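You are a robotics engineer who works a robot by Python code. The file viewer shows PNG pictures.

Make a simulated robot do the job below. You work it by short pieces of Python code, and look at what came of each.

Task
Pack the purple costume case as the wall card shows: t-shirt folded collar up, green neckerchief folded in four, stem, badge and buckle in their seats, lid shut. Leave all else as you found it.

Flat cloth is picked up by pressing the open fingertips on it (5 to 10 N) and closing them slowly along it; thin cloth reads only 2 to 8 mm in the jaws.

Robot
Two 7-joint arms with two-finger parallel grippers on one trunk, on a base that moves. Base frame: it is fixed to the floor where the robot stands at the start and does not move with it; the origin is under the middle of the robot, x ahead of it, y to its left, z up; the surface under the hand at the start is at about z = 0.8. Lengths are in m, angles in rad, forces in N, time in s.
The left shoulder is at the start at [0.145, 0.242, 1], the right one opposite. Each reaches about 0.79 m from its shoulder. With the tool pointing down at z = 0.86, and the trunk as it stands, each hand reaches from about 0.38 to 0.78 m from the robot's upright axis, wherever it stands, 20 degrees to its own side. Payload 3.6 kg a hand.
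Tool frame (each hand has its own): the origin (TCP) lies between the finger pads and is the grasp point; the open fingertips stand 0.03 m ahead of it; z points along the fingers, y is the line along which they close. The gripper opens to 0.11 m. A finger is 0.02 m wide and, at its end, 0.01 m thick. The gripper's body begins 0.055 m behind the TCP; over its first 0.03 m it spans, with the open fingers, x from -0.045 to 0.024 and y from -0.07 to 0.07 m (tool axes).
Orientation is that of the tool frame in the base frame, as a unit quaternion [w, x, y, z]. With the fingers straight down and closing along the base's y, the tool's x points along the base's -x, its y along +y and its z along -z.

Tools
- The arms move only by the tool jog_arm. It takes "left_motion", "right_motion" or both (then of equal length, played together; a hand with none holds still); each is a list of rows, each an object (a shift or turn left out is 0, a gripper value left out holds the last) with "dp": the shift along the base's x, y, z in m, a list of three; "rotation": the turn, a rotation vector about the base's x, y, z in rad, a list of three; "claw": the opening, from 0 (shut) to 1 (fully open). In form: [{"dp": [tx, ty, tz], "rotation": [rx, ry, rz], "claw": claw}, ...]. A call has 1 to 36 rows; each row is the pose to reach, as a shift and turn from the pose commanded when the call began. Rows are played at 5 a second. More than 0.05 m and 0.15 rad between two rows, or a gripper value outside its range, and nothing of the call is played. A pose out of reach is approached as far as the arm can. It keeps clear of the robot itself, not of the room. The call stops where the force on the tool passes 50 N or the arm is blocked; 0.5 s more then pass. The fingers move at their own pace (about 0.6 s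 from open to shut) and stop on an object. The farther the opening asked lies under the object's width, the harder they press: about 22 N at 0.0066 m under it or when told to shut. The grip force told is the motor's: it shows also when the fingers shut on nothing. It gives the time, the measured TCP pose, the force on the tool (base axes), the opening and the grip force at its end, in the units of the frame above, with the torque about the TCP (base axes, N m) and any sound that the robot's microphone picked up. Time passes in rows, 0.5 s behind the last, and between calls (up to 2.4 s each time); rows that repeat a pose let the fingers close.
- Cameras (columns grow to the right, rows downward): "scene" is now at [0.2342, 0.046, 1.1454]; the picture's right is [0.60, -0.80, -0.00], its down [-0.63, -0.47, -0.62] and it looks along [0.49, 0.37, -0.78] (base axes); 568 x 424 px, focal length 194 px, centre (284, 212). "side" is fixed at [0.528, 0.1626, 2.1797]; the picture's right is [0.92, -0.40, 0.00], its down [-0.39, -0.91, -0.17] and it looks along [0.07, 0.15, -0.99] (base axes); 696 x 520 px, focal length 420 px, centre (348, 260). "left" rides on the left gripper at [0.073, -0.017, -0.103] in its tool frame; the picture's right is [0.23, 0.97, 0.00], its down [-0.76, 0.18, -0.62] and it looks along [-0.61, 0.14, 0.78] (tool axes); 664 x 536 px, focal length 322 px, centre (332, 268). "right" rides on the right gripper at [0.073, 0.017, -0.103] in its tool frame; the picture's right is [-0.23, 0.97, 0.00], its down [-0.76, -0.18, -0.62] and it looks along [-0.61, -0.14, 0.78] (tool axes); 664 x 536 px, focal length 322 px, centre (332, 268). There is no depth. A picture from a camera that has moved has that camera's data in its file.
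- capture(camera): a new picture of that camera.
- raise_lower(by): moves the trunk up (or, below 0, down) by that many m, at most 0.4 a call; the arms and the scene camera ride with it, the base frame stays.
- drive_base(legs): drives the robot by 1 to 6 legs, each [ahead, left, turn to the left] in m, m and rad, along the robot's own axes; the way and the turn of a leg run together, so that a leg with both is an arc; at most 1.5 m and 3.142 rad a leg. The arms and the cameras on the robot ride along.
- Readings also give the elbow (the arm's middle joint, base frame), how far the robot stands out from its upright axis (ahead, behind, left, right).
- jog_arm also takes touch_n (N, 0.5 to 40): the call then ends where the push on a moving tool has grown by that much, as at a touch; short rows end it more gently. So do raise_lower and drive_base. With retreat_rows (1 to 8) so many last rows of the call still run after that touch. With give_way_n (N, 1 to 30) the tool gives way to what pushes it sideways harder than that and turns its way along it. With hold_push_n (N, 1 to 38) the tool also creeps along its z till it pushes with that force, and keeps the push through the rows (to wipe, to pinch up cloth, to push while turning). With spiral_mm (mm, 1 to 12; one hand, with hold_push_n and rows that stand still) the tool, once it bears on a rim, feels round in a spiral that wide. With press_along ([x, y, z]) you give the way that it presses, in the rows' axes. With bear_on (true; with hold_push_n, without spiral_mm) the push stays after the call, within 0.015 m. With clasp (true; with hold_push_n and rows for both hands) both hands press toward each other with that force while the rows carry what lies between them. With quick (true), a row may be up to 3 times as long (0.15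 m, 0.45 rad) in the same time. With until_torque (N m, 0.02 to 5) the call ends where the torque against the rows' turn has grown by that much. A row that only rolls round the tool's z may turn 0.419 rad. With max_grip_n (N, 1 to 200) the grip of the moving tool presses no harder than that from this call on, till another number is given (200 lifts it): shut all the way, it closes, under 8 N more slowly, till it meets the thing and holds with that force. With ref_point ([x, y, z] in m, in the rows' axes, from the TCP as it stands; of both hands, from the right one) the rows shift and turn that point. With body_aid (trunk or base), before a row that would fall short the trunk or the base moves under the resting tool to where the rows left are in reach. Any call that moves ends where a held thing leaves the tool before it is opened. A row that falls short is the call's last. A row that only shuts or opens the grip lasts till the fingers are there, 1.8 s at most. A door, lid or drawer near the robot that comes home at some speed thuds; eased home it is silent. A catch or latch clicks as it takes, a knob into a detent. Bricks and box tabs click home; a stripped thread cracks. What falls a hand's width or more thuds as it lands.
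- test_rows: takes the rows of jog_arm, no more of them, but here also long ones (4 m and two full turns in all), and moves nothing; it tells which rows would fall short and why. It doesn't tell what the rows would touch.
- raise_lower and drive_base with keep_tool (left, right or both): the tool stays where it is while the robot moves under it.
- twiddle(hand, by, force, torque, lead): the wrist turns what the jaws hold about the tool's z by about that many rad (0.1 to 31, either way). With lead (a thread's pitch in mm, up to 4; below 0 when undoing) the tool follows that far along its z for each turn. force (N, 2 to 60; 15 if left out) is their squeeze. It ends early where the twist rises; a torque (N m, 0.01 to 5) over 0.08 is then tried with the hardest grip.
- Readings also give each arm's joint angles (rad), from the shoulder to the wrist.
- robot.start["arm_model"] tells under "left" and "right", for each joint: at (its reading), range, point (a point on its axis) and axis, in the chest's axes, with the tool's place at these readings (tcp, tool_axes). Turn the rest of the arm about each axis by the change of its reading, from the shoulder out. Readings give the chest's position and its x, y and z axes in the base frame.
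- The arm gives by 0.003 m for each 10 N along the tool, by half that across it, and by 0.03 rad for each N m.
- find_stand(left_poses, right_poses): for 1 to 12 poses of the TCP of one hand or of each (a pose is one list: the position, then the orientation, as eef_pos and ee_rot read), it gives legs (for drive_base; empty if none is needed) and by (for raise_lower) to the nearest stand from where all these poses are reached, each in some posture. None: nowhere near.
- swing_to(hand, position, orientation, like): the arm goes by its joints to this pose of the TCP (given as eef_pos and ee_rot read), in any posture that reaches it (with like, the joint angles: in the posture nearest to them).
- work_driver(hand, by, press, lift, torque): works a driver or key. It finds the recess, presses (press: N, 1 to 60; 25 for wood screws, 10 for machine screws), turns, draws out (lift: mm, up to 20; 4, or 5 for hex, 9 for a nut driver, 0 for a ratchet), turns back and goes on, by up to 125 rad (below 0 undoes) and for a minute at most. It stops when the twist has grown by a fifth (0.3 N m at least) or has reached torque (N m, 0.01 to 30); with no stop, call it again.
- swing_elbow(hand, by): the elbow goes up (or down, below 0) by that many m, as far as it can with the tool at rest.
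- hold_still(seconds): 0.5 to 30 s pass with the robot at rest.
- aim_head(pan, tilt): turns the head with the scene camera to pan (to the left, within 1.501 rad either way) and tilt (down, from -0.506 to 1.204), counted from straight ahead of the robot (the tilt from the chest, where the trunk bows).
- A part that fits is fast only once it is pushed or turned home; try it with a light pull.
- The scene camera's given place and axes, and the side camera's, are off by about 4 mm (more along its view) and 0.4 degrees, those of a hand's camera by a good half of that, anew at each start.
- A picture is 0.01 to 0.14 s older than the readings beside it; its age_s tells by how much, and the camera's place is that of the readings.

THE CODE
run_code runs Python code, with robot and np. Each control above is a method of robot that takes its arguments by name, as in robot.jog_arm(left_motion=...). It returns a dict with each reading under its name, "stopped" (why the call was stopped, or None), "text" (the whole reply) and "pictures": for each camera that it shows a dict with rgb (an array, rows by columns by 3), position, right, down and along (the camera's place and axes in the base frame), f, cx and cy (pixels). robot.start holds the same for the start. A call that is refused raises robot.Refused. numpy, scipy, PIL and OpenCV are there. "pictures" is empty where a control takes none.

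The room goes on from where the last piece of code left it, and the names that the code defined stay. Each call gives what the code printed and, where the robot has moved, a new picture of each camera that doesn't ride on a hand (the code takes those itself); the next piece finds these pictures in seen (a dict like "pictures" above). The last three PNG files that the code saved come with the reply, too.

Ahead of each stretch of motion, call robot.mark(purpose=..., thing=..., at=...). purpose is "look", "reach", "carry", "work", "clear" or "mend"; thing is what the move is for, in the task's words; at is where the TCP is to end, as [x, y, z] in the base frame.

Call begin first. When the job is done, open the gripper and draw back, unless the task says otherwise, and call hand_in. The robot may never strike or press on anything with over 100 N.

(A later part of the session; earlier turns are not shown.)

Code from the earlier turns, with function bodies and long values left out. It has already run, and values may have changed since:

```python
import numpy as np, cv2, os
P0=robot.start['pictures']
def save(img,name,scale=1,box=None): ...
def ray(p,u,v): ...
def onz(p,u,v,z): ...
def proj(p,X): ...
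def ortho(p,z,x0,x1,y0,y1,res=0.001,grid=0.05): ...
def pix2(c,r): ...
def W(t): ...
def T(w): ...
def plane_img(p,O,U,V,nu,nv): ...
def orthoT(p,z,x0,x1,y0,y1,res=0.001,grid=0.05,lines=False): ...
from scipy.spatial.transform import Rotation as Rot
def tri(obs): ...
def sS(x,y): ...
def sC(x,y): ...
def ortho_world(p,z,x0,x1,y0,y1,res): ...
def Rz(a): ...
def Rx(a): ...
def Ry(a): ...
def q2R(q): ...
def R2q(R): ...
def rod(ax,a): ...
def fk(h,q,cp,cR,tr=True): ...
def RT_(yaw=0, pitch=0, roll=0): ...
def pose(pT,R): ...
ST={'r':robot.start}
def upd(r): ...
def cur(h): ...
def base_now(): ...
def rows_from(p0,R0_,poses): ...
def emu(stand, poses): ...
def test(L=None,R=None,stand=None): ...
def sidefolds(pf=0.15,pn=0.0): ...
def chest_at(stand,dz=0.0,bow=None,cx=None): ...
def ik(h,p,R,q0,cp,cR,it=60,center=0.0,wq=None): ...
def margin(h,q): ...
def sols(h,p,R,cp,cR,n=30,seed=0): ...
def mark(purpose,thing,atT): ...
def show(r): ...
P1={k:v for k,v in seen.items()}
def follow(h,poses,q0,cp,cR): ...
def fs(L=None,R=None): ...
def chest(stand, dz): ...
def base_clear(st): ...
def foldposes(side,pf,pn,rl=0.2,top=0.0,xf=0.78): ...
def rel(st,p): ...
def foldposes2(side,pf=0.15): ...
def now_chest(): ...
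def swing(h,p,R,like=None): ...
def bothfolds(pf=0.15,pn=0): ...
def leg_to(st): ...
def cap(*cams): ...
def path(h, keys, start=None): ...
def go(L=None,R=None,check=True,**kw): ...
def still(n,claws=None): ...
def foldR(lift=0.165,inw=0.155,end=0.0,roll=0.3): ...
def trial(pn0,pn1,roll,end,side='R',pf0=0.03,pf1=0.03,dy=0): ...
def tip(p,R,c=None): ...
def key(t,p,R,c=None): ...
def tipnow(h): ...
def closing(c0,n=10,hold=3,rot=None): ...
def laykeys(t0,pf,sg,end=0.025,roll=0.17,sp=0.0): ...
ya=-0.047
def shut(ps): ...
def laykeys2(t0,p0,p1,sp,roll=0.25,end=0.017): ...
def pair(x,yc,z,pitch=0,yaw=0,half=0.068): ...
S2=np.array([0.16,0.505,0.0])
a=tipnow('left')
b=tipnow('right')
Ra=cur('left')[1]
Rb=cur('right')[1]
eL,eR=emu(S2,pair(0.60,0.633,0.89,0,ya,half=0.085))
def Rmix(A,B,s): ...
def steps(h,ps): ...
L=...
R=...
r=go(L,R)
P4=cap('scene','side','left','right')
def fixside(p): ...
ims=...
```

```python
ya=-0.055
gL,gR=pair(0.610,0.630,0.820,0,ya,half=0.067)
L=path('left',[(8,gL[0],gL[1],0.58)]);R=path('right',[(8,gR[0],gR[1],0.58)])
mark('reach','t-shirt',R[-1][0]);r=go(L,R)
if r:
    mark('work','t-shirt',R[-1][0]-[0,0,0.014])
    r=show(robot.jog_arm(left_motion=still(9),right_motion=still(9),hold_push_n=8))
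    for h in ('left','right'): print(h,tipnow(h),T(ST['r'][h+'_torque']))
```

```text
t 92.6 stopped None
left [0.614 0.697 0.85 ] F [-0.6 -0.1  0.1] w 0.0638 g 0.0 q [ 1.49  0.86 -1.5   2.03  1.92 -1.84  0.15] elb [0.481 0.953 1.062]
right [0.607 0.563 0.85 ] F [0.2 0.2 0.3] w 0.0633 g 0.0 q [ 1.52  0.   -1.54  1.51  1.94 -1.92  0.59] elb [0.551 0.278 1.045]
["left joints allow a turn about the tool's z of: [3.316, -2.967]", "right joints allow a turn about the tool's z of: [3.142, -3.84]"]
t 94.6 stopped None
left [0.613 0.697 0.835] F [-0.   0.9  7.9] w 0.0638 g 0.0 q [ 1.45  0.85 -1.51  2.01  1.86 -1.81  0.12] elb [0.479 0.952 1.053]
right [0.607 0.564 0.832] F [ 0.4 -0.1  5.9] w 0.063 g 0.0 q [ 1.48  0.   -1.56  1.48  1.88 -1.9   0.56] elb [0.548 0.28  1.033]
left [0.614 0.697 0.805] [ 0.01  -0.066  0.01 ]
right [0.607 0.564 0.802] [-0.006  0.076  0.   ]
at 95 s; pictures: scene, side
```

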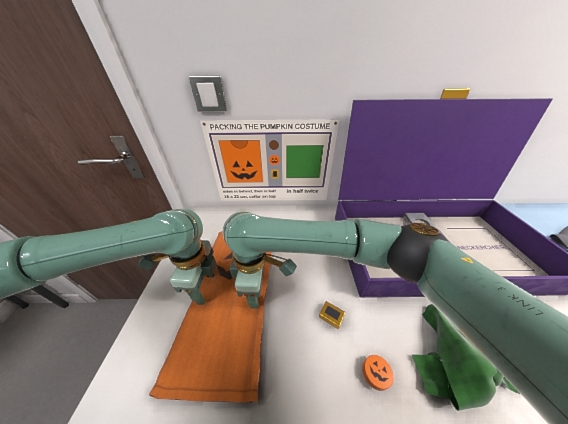

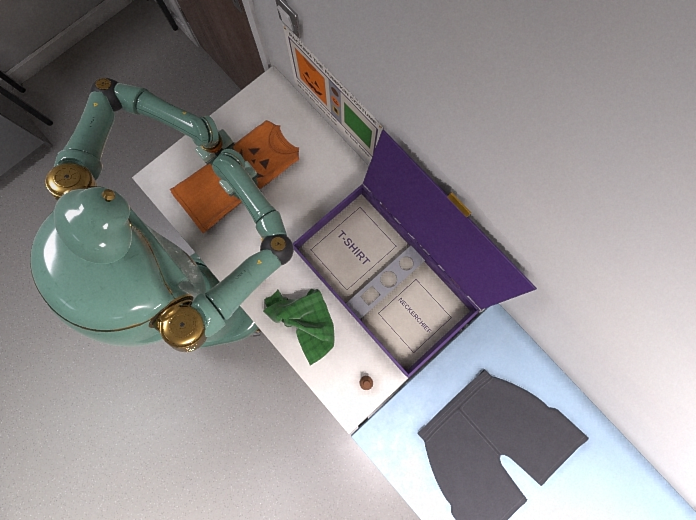

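```python
r=show(robot.jog_arm(left_motion=closing(0.58,10,1),right_motion=closing(0.58,10,1),hold_push_n=8))
print(tipnow('left'),tipnow('right'))
Pk=cap('left','right','scene'); save(np.hstack([Pk['left']['rgb'][20:380,140:560],Pk['right']['rgb'][20:380,110:530]]),'lr.png',2.2); save(Pk['scene']['rgb'],'z3.png',5,(120,200,330,424))
```

```text
t 103.9 stopped None
left [0.613 0.697 0.835] F [-0.6 -0.9  7.8] w 0.0076 g 12.0 q [ 1.45  0.86 -1.5   2.01  1.86 -1.8   0.12] elb [0.478 0.953 1.053]
right [0.606 0.563 0.832] F [-0.3 -0.2  7.9] w 0.0067 g 18.1 q [ 1.48  0.   -1.56  1.49  1.88 -1.89  0.56] elb [0.547 0.279 1.033]
[0.613 0.696 0.805] [0.606 0.563 0.802]
at 104 s; pictures: scene, side, lr.png, z3.png
```

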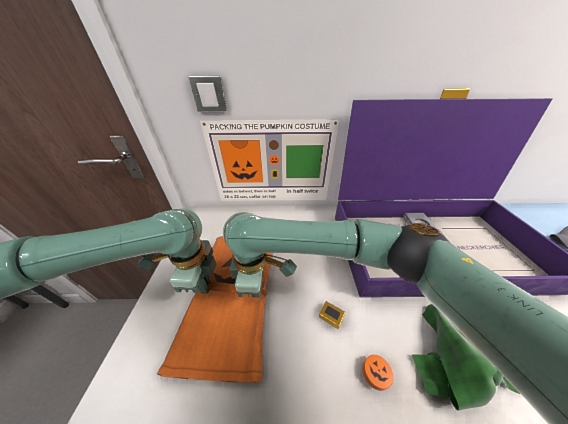

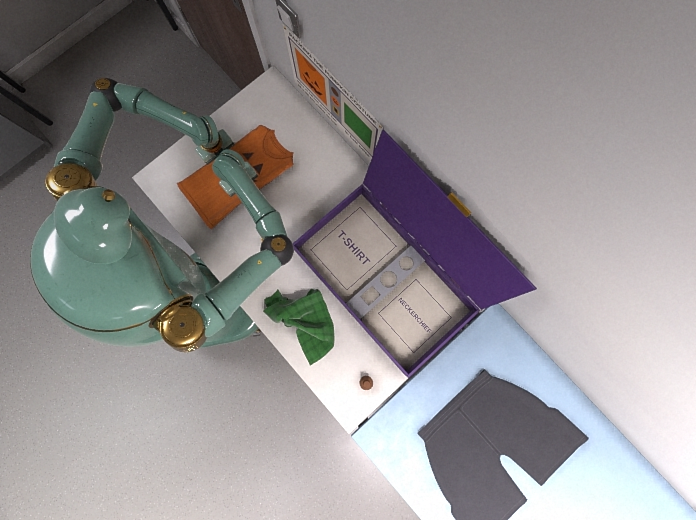

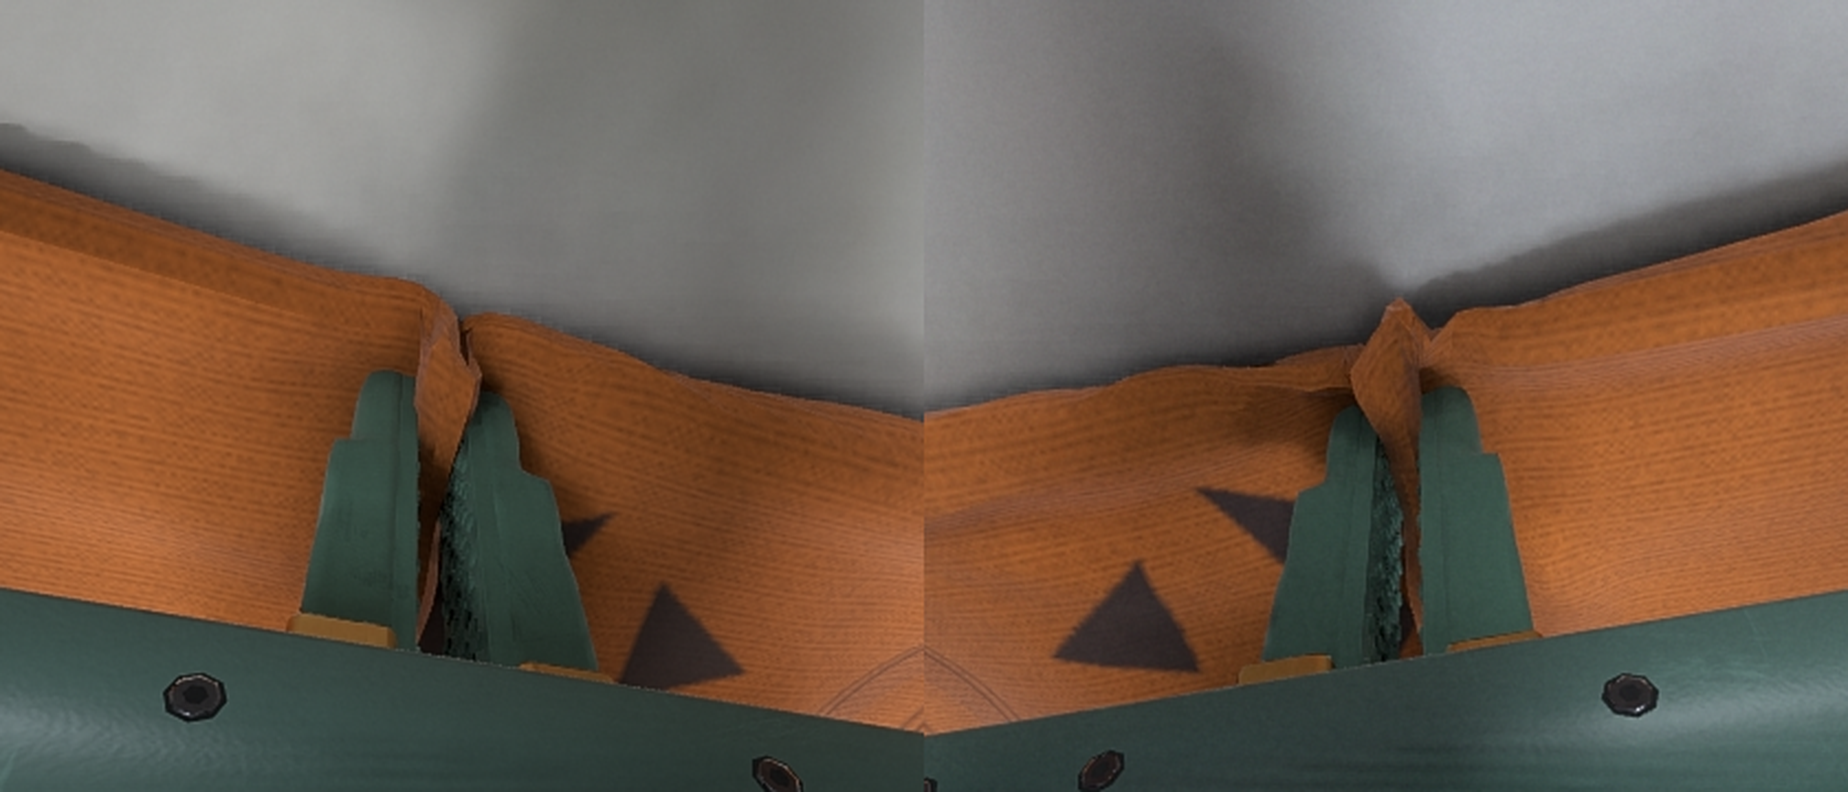

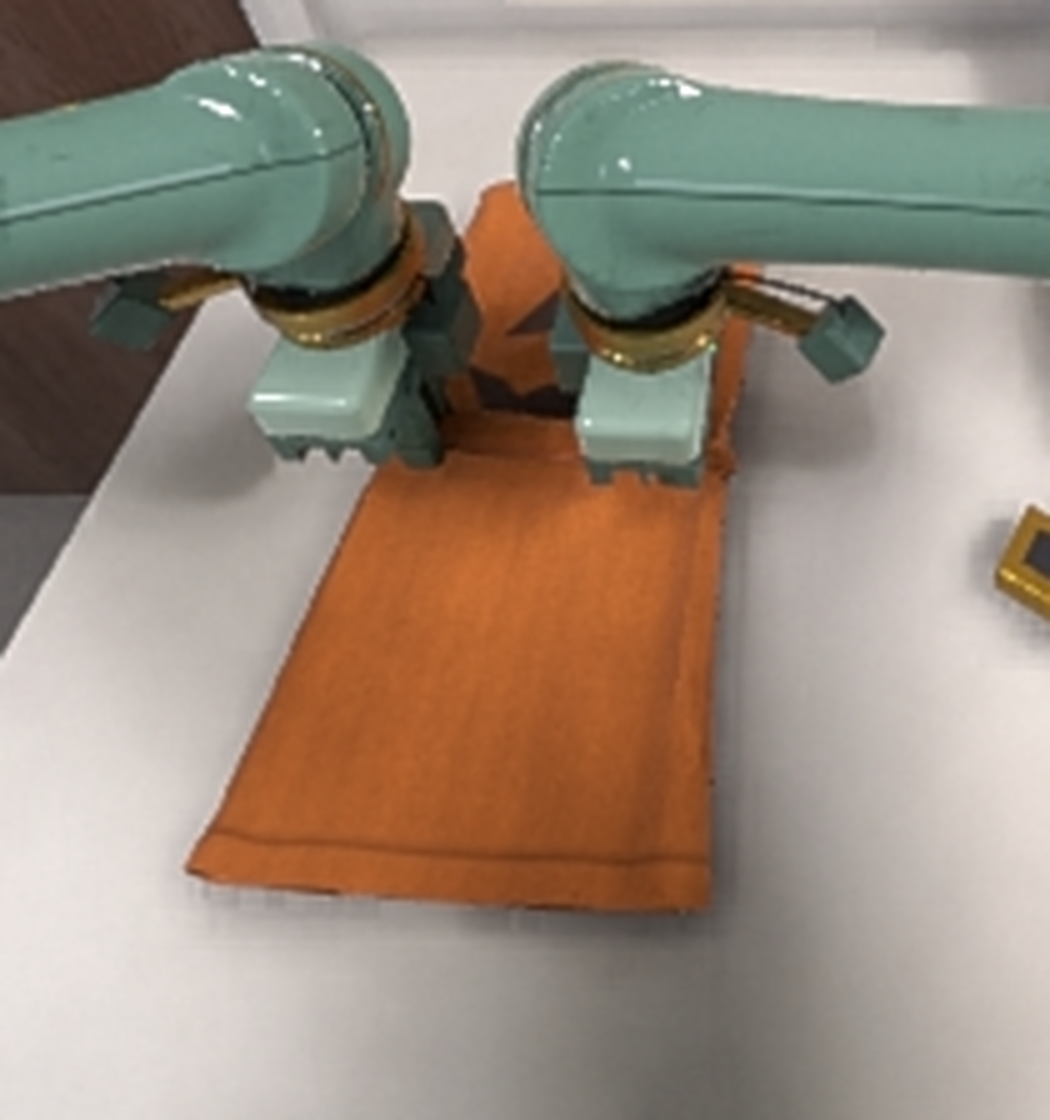

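```python
def pairpath(keys,half=0.0675):
    kl=[];kr=[]
    for t,x,y,z,pitch,yaw in keys:
        l,r_=pair(x,y,z,pitch,yaw,half); kl.append((t,l[0],l[1],None)); kr.append((t,r_[0],r_[1],None))
    return path('left',kl),path('right',kr)
L,R=pairpath([(3,0.61,0.63,0.823,0,ya),(10,0.61,0.63,0.925,0,ya),(17,0.61,0.622,1.025,0.03,ya),(23,0.62,0.58,1.09,0.13,-0.04),(29,0.635,0.53,1.112,0.2,-0.026)])
mark('carry','t-shirt',R[-1][0])
r=go(shut(L),shut(R))
Pk=cap('left','right','scene'); save(np.hstack([Pk['left']['rgb'],Pk['right']['rgb']]),'lr.png',1.4); save(Pk['scene']['rgb'],'z3.png',4,(150,80,420,380))
```

```text
t 110.1 stopped None
left [0.632 0.597 1.137] F [-0.3 -0.2 -0.1] w 0.0073 g 11.4 q [ 2.24  0.52 -1.48  1.81  2.61 -2.16  0.5 ] elb [0.515 0.866 1.254]
right [0.628 0.461 1.137] F [ 0.4  0.1 -0.1] w 0.0067 g 18.3 q [ 2.16  0.29 -1.38  1.67  2.58 -2.24  0.66] elb [0.529 0.191 1.244]
["left joints allow a turn about the tool's z of: [4.014, -3.316]", "right joints allow a turn about the tool's z of: [3.142, -4.189]"]
at 110 s; pictures: scene, side, lr.png, z3.png
```

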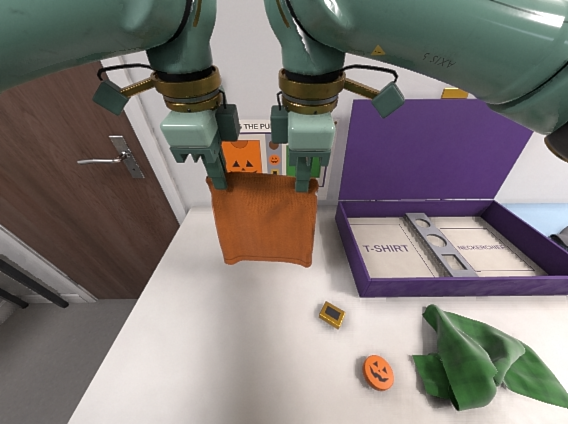

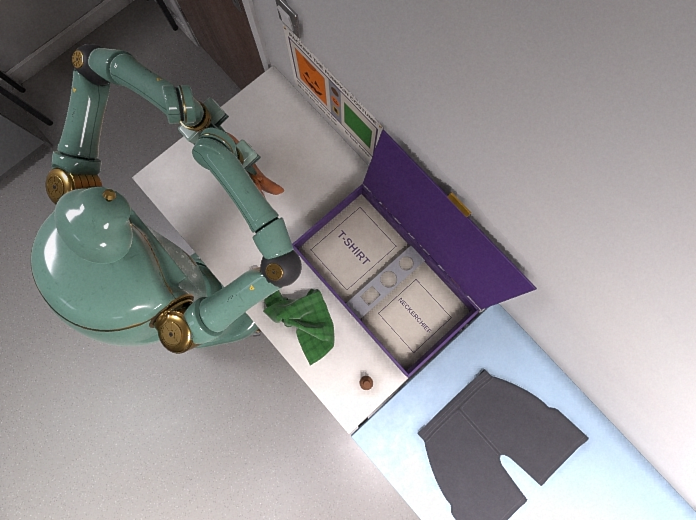

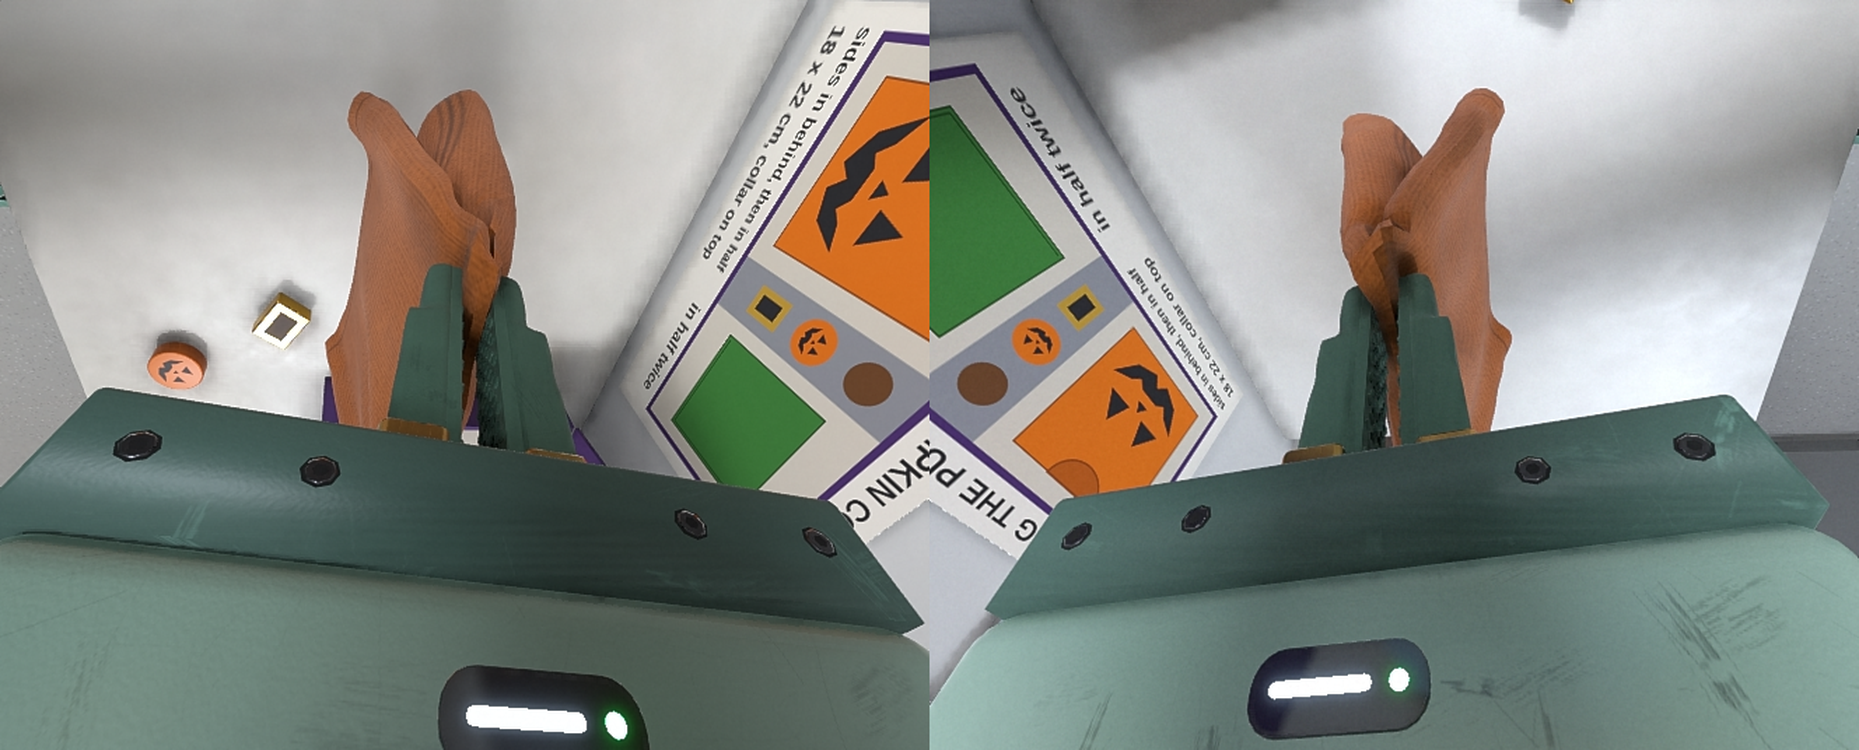

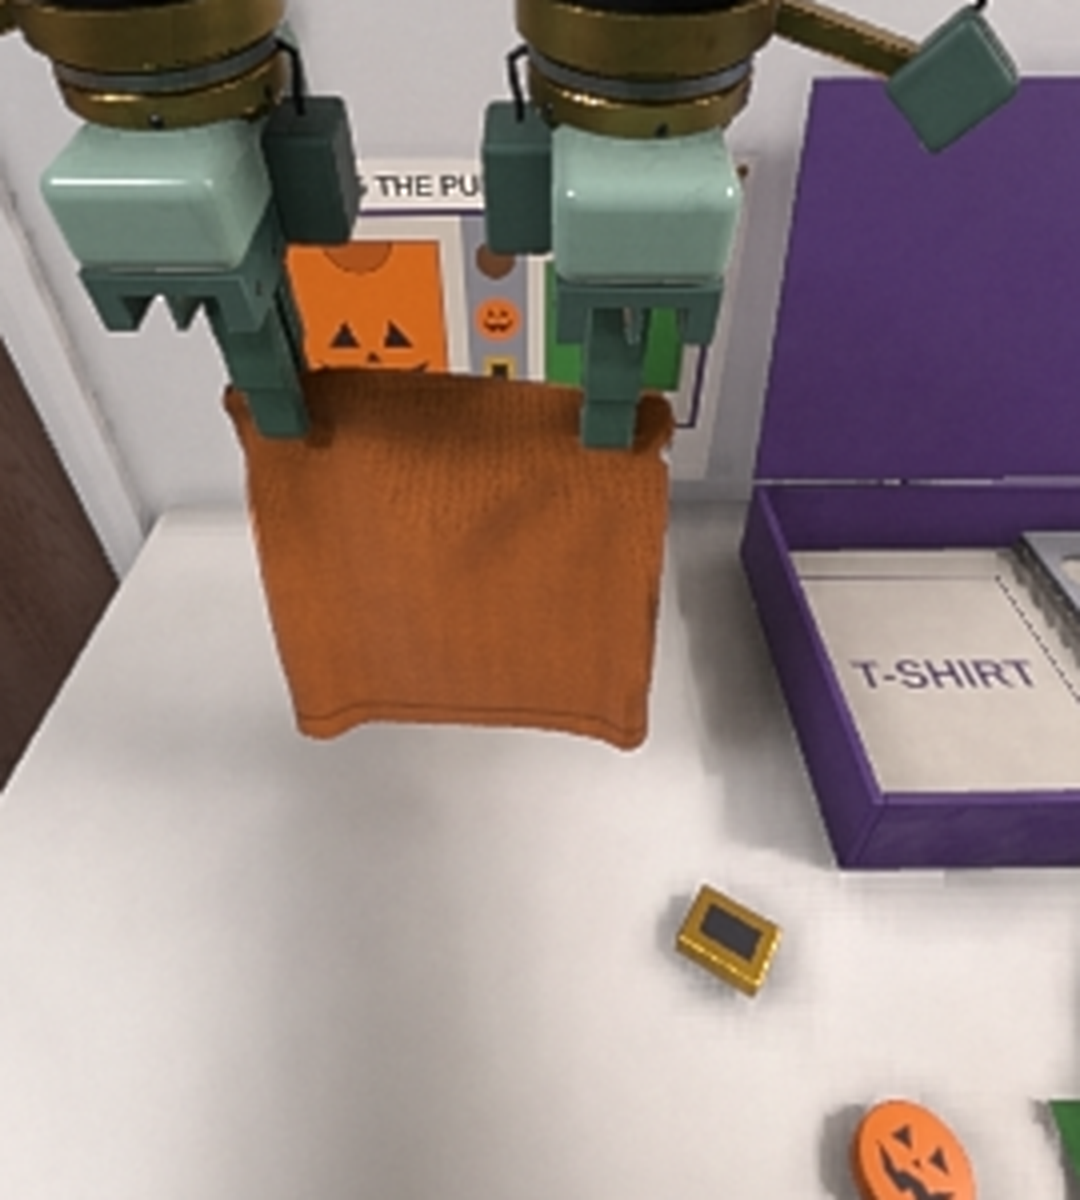

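```python
for n,o in {'hemL':[(Pk['left'],258,66),(Pk['scene'],230,264.5)],'hemR':[(Pk['right'],393,64),(Pk['scene'],307.5,267)]}.items():
    X,e=tri(o);print(n,T(X),e)
print('collar L',T(onz(Pk['left'],336,66,0.925)),'collar R',T(onz(Pk['right'],307,82,0.925)))
print(tipnow('left'),tipnow('right'))
S3=np.array([0.19,0.15,0.0])
mark('carry','t-shirt',[0.665,0.12,1.137])
show(robot.drive_base(legs=[leg_to(S3)])); print(base_now(),tipnow('left'),tipnow('right'))
Pk=cap('left','right','scene'); save(np.hstack([Pk['left']['rgb'],Pk['right']['rgb']]),'lr.png',1.4)
```

```text
hemL [0.609 0.619 0.913] [array([3.8, 8. ]), array([-2.5,  1.6])]
hemR [0.611 0.438 0.901] [array([-0.2,  0.6]), array([0.2, 0.1])]
collar L [0.669 0.638 0.925] collar R [0.684 0.43  0.925]
[0.638 0.597 1.108] [0.634 0.461 1.108]
t 112.5 stopped None
left [0.661 0.26  1.137] F [-0.4 -0.1 -0.5] w 0.0073 g 11.4 q [ 2.25  0.52 -1.48  1.81  2.61 -2.16  0.5 ] elb [0.537 0.524 1.254]
right [0.66  0.125 1.137] F [ 0.6 -0.1 -0.3] w 0.0067 g 18.5 q [ 2.16  0.29 -1.38  1.67  2.58 -2.24  0.66] elb [ 0.569 -0.149  1.244]
(np.float64(0.19448002560230396), np.float64(0.15567109443222657), np.float64(0.0028594176330433707)) [0.667 0.261 1.108] [0.666 0.125 1.108]
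at 112 s; pictures: scene, side, lr.png
```

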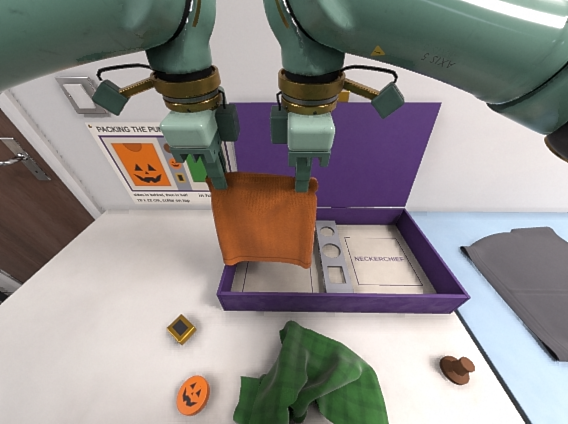

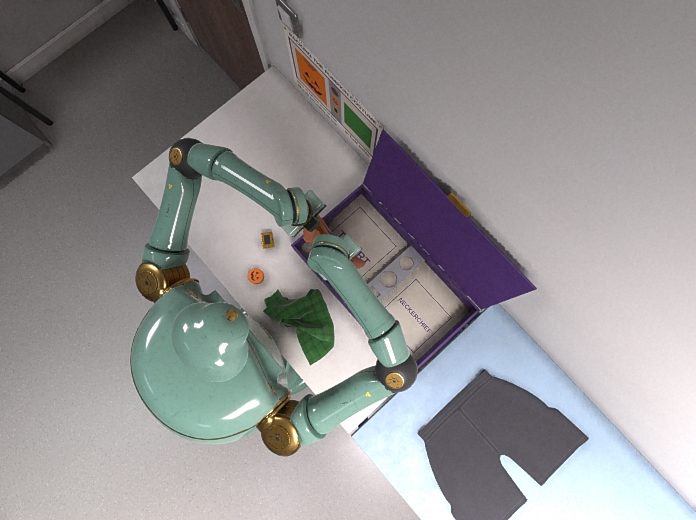

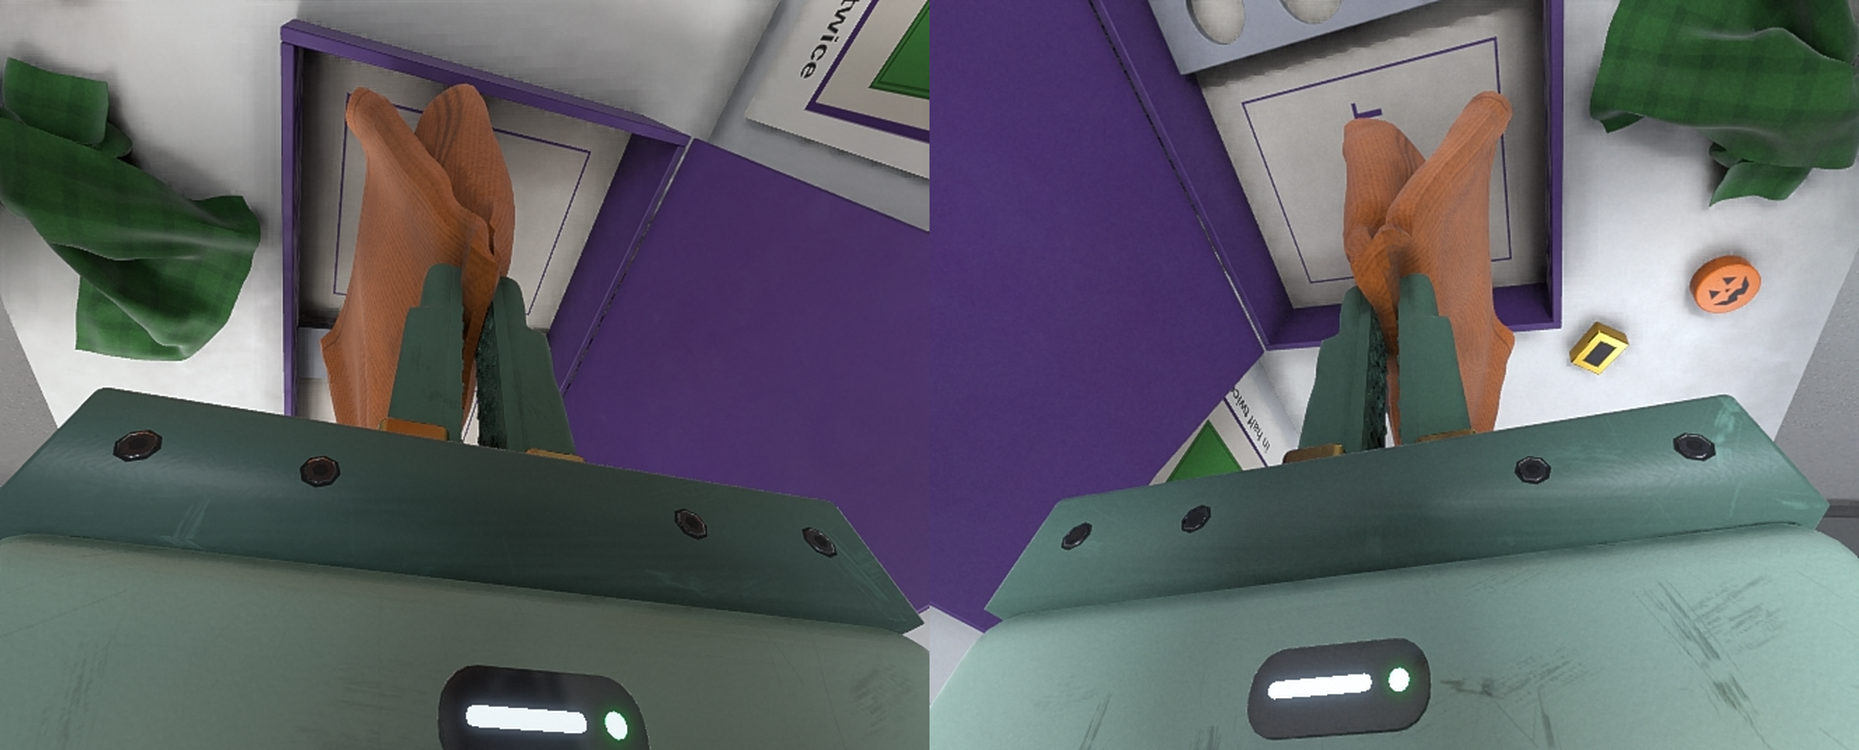

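```python
P5=Pk
def pairpath(keys,half=0.068):
    kl=[];kr=[]
    for t,x,y,z,pitch,yaw in keys:
        l,r_=pair(x,y,z,pitch,yaw,half); kl.append((t,l[0],l[1],None)); kr.append((t,r_[0],r_[1],None))
    return path('left',kl),path('right',kr)
YC=0.169
L,R=pairpath([(6,0.74,0.175,1.10,0.3,0),(12,0.825,YC,1.06,0.42,0),(17,0.85,YC,1.014,0.45,0)])
L2,R2=zip(*[pair(*k,half=0.068) for k in [(0.82,YC,0.998,0.45,0),(0.77,YC,0.96,0.42,0),(0.70,YC,0.885,0.35,0),(0.66,YC,0.83,0.2,0)]])
print(test(L+list(L2),R+list(R2))['text'])
mark('carry','t-shirt',R[-1][0])
r=go(L,R)
Pk=cap('left','right','scene'); save(np.hstack([Pk['left']['rgb'],Pk['right']['rgb']]),'lr.png',1.4); save(Pk['scene']['rgb'],'z3.png',5,(170,110,390,330))
```

```text
every row is in reach
t 117.2 stopped None
left [0.837 0.236 1.041] F [-0.4 -0.1 -0.1] w 0.0073 g 11.5 q [ 1.83  0.31 -1.35  1.36  1.8  -1.92  0.05] elb [0.589 0.465 1.144]
right [0.837 0.101 1.04 ] F [ 0.5 -0.1 -0.2] w 0.0064 g 18.6 q [ 1.75  0.21 -1.22  1.3   1.74 -2.05  0.1 ] elb [ 0.597 -0.125  1.123]
["left joints allow a turn about the tool's z of: [2.967, -2.967]", "right joints allow a turn about the tool's z of: [2.967, -3.142]"]
at 117 s; pictures: scene, side, lr.png, z3.png
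```

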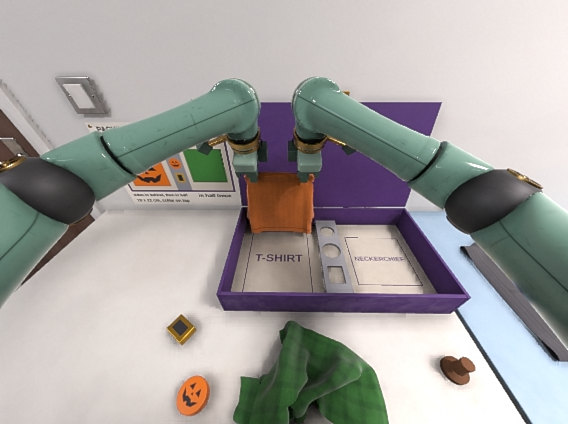

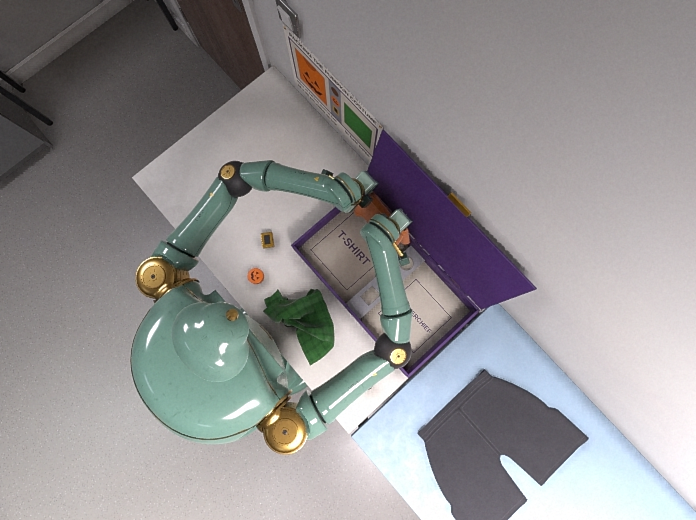

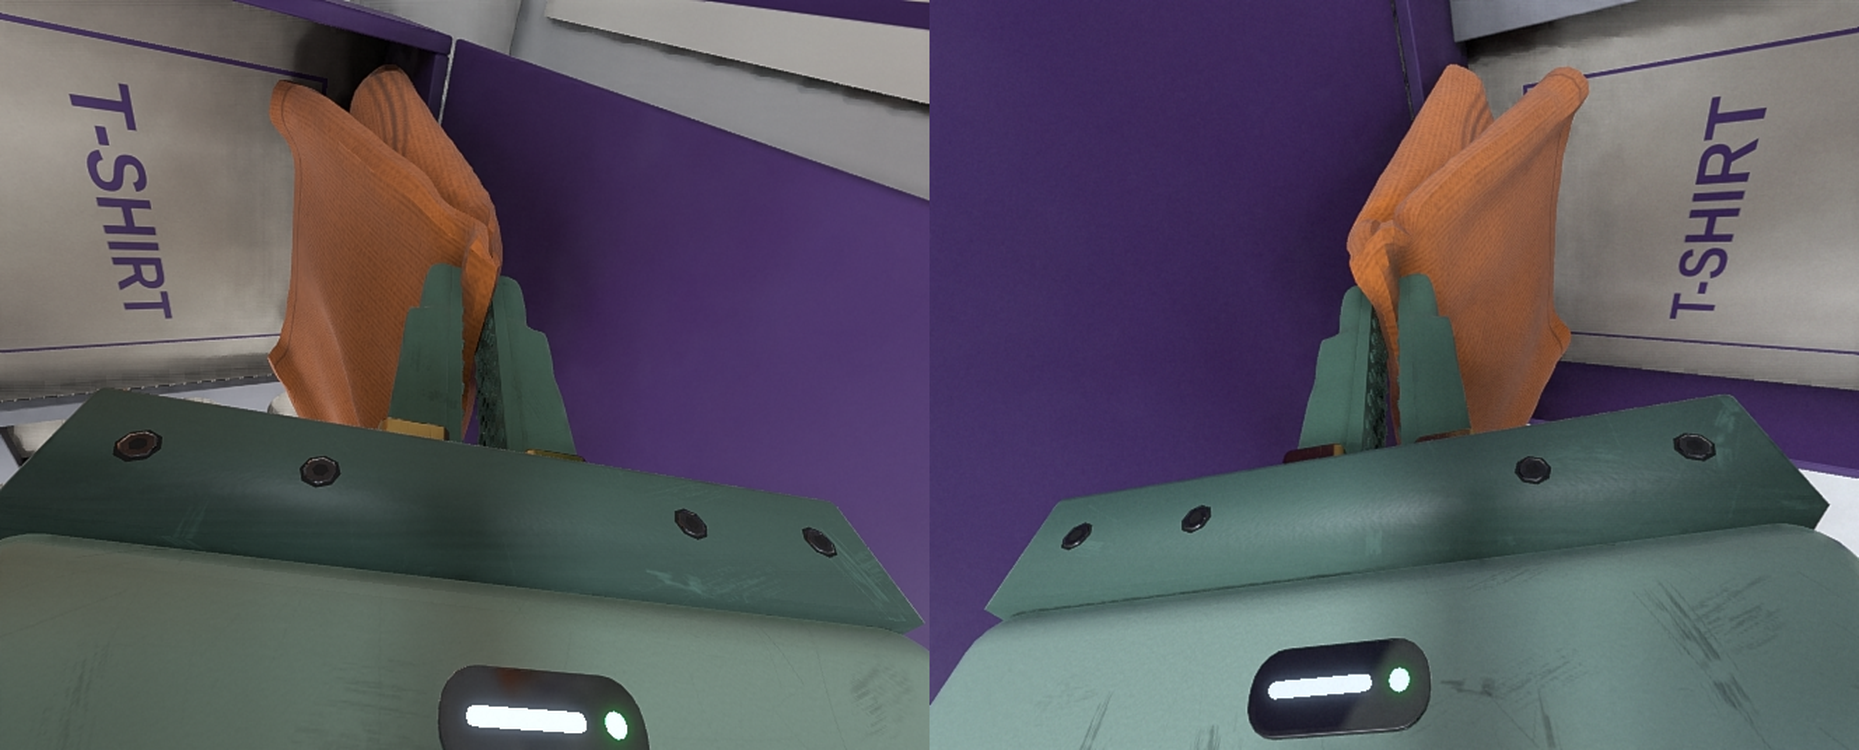

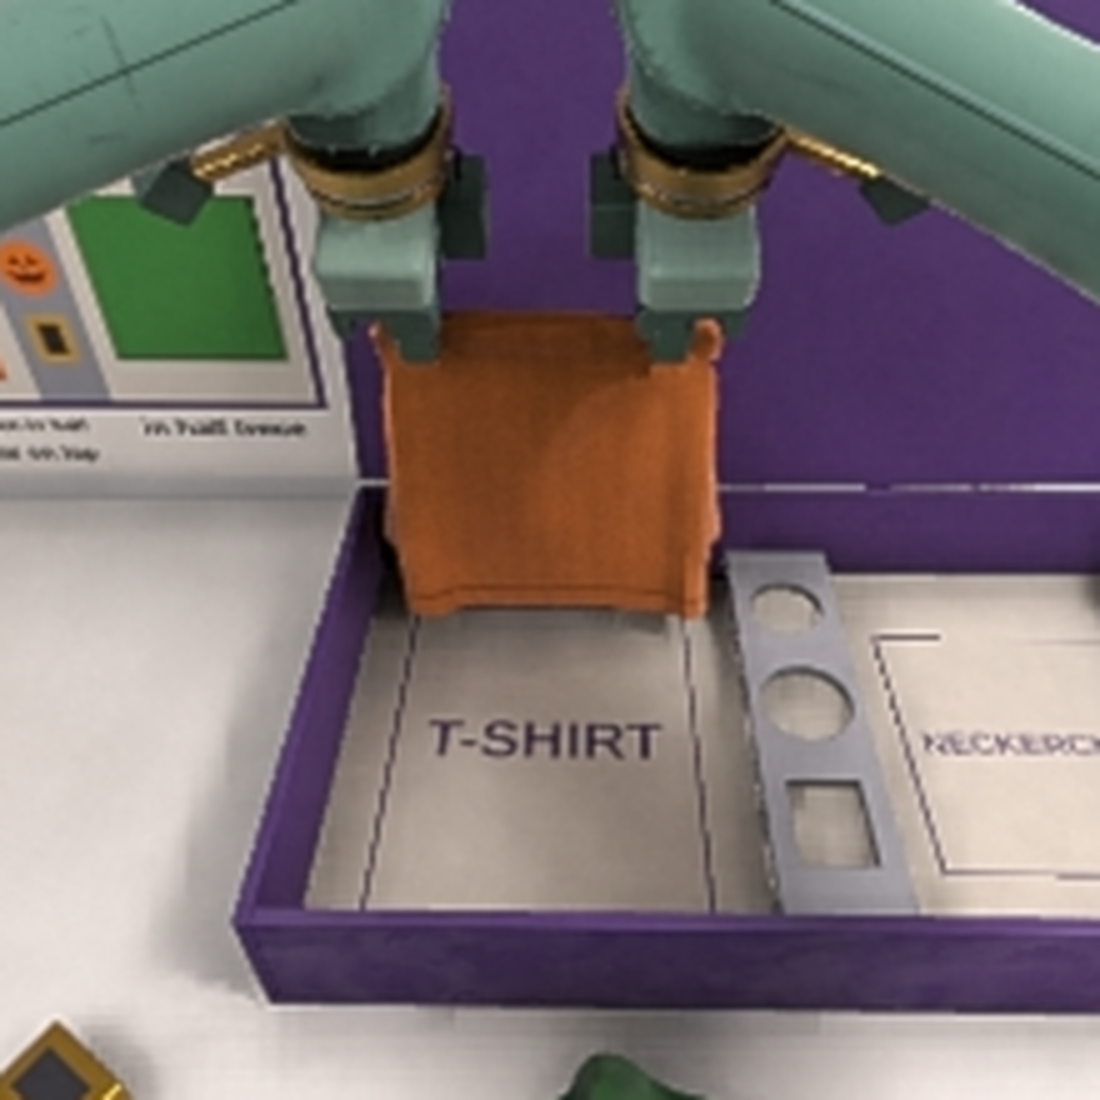

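```python
YC=0.171
L,R=pairpath([(2,0.845,YC,1.005,0.45,0),(5,0.815,YC,0.995,0.45,0),(9,0.768,YC,0.962,0.44,0),(15,0.70,YC,0.89,0.36,0),(19,0.667,YC,0.845,0.25,0),(22,0.659,YC,0.829,0.2,0)])
mark('carry','t-shirt',R[-1][0])
r=go(L,R)
Pk=cap('left','right','scene'); save(np.hstack([Pk['left']['rgb'],Pk['right']['rgb']]),'lr.png',1.4); save(Pk['scene']['rgb'],'z3.png',5,(170,130,390,350))
```

```text
t 122.7 stopped None
left [0.652 0.239 0.859] F [-0.2 -0.5  0.5] w 0.0073 g 11.0 q [ 1.56  0.52 -1.59  2.    1.72 -1.83  0.5 ] elb [0.562 0.525 1.061]
right [0.653 0.102 0.858] F [0.3 0.3 0.6] w 0.0064 g 18.0 q [ 1.44  0.4  -1.45  1.94  1.74 -2.03  0.6 ] elb [ 0.568 -0.183  1.027]
["left joints allow a turn about the tool's z of: [3.491, -2.443]", "right joints allow a turn about the tool's z of: [2.443, -3.665]"]
at 123 s; pictures: scene, side, lr.png, z3.png
```

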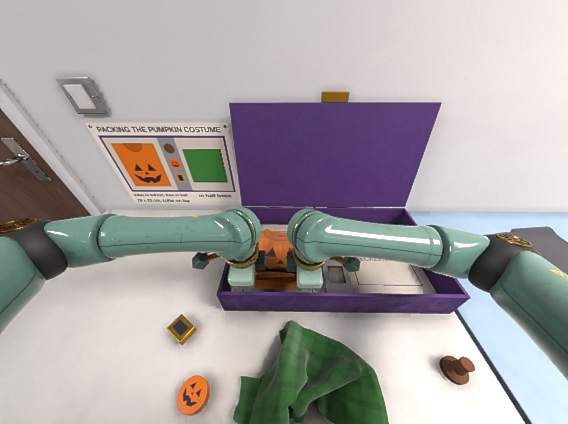

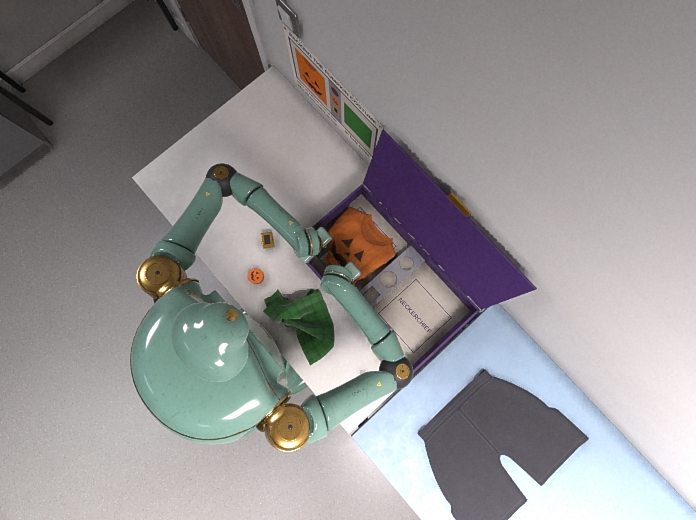

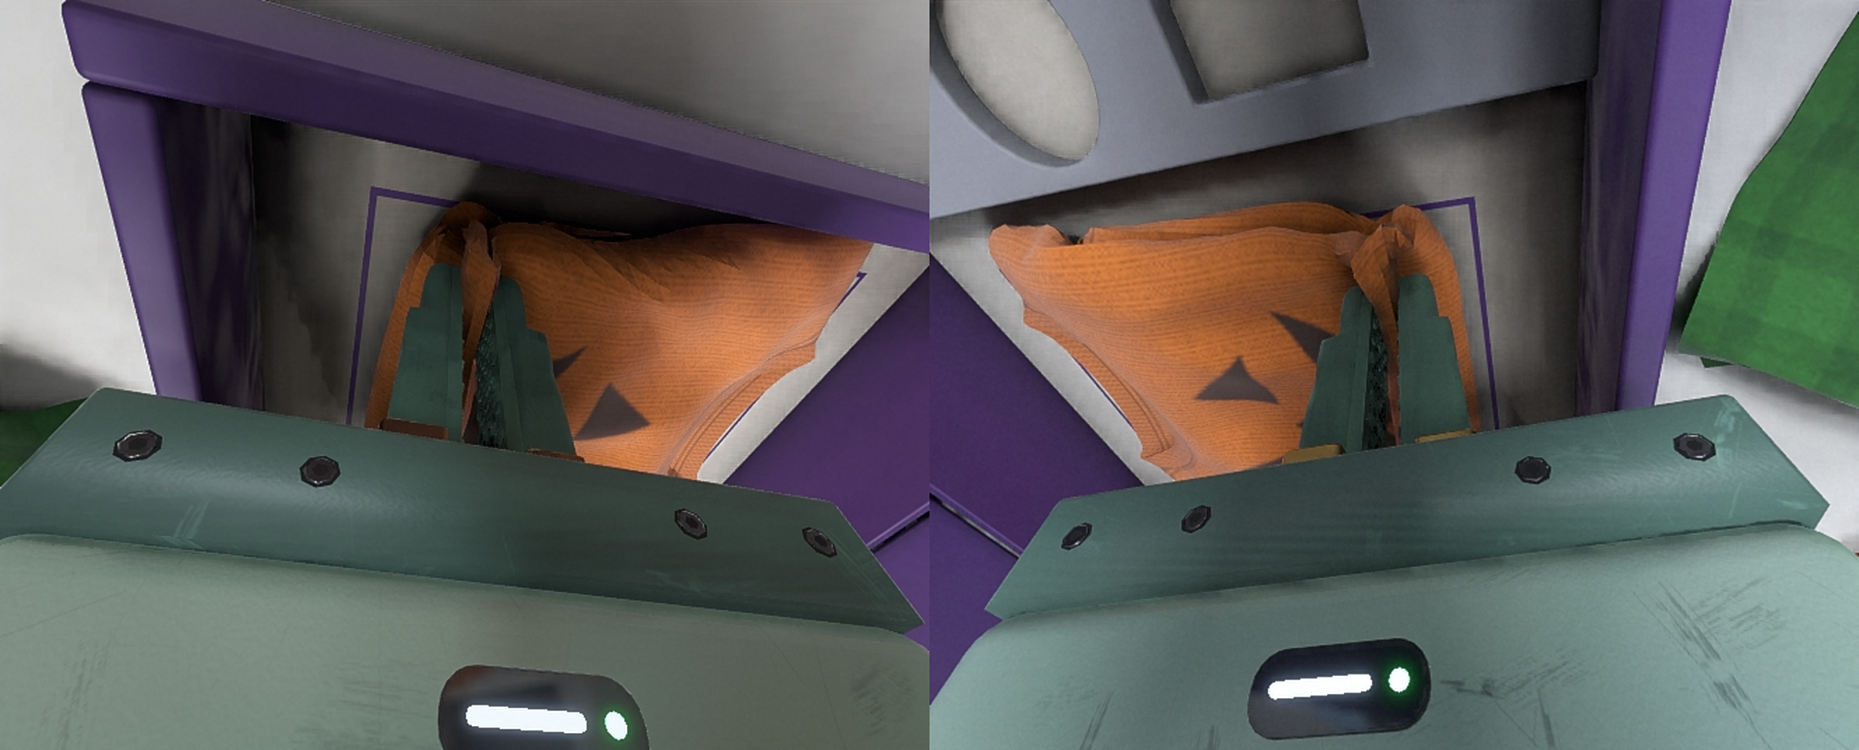

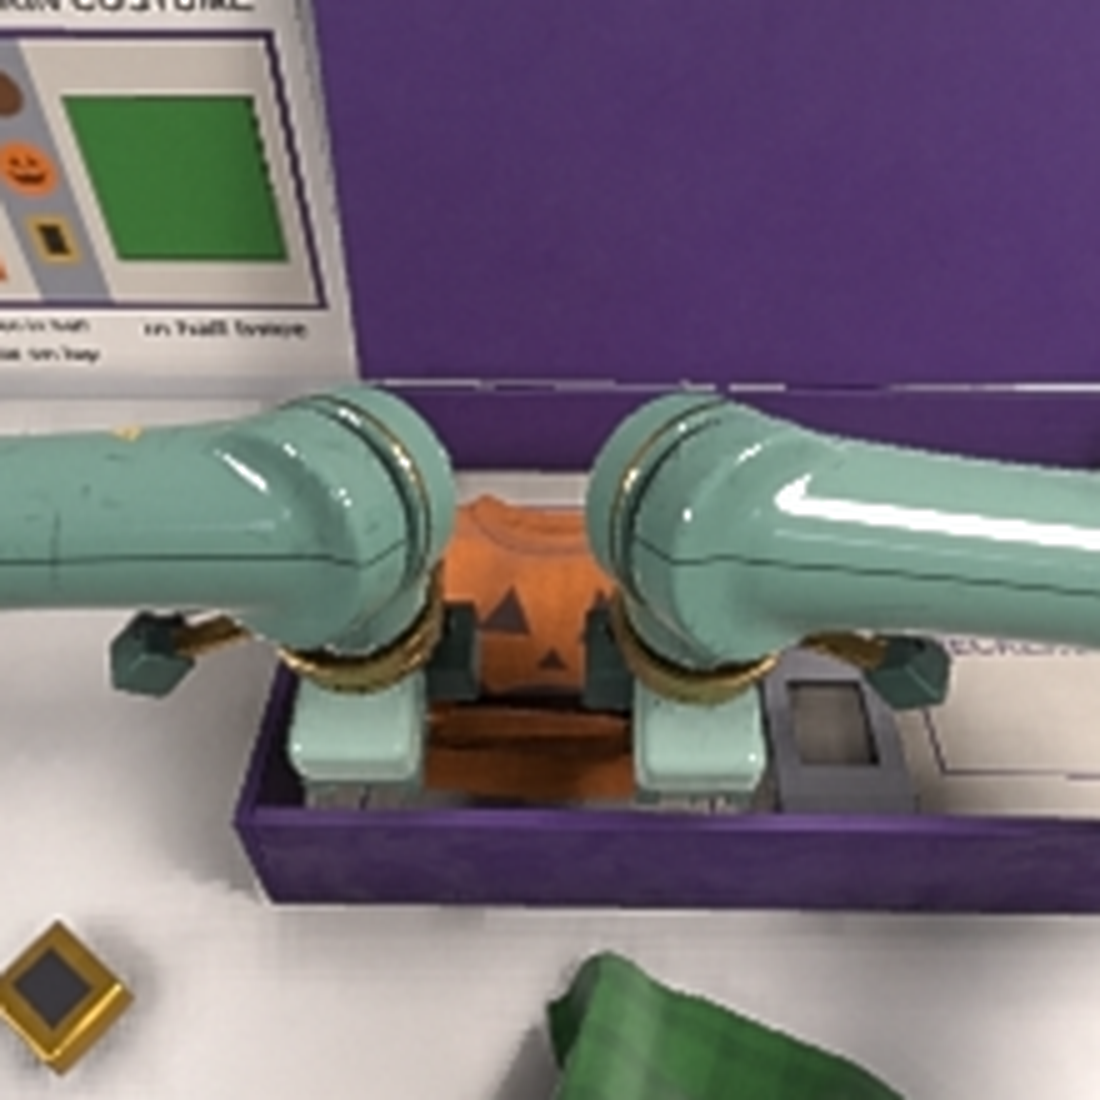

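```python
def enh(img,g=0.6,gain=1.0):
    x=(np.clip(img.astype(float)/255*gain,0,1)**g*255); return x.astype(np.uint8)
ims=[enh(orthoT(p,0.81,0.35,0.6,-0.07,0.27,0.0004,0.05)) for p in (fixside(P0['side']),P5['scene'],P5['left'],P5['right'],P1['left'],P0['scene'])]
save(np.vstack([np.hstack(ims[:2]),np.hstack(ims[2:4])]),'o.png',1.0)
save(np.hstack(ims[4:]),'o2.png',1.0)
save(enh(P0['scene']['rgb']),'z.png',10,(180,170,330,275))
```

```text
at 123 s; pictures: o.png, o2.png, z.png
```

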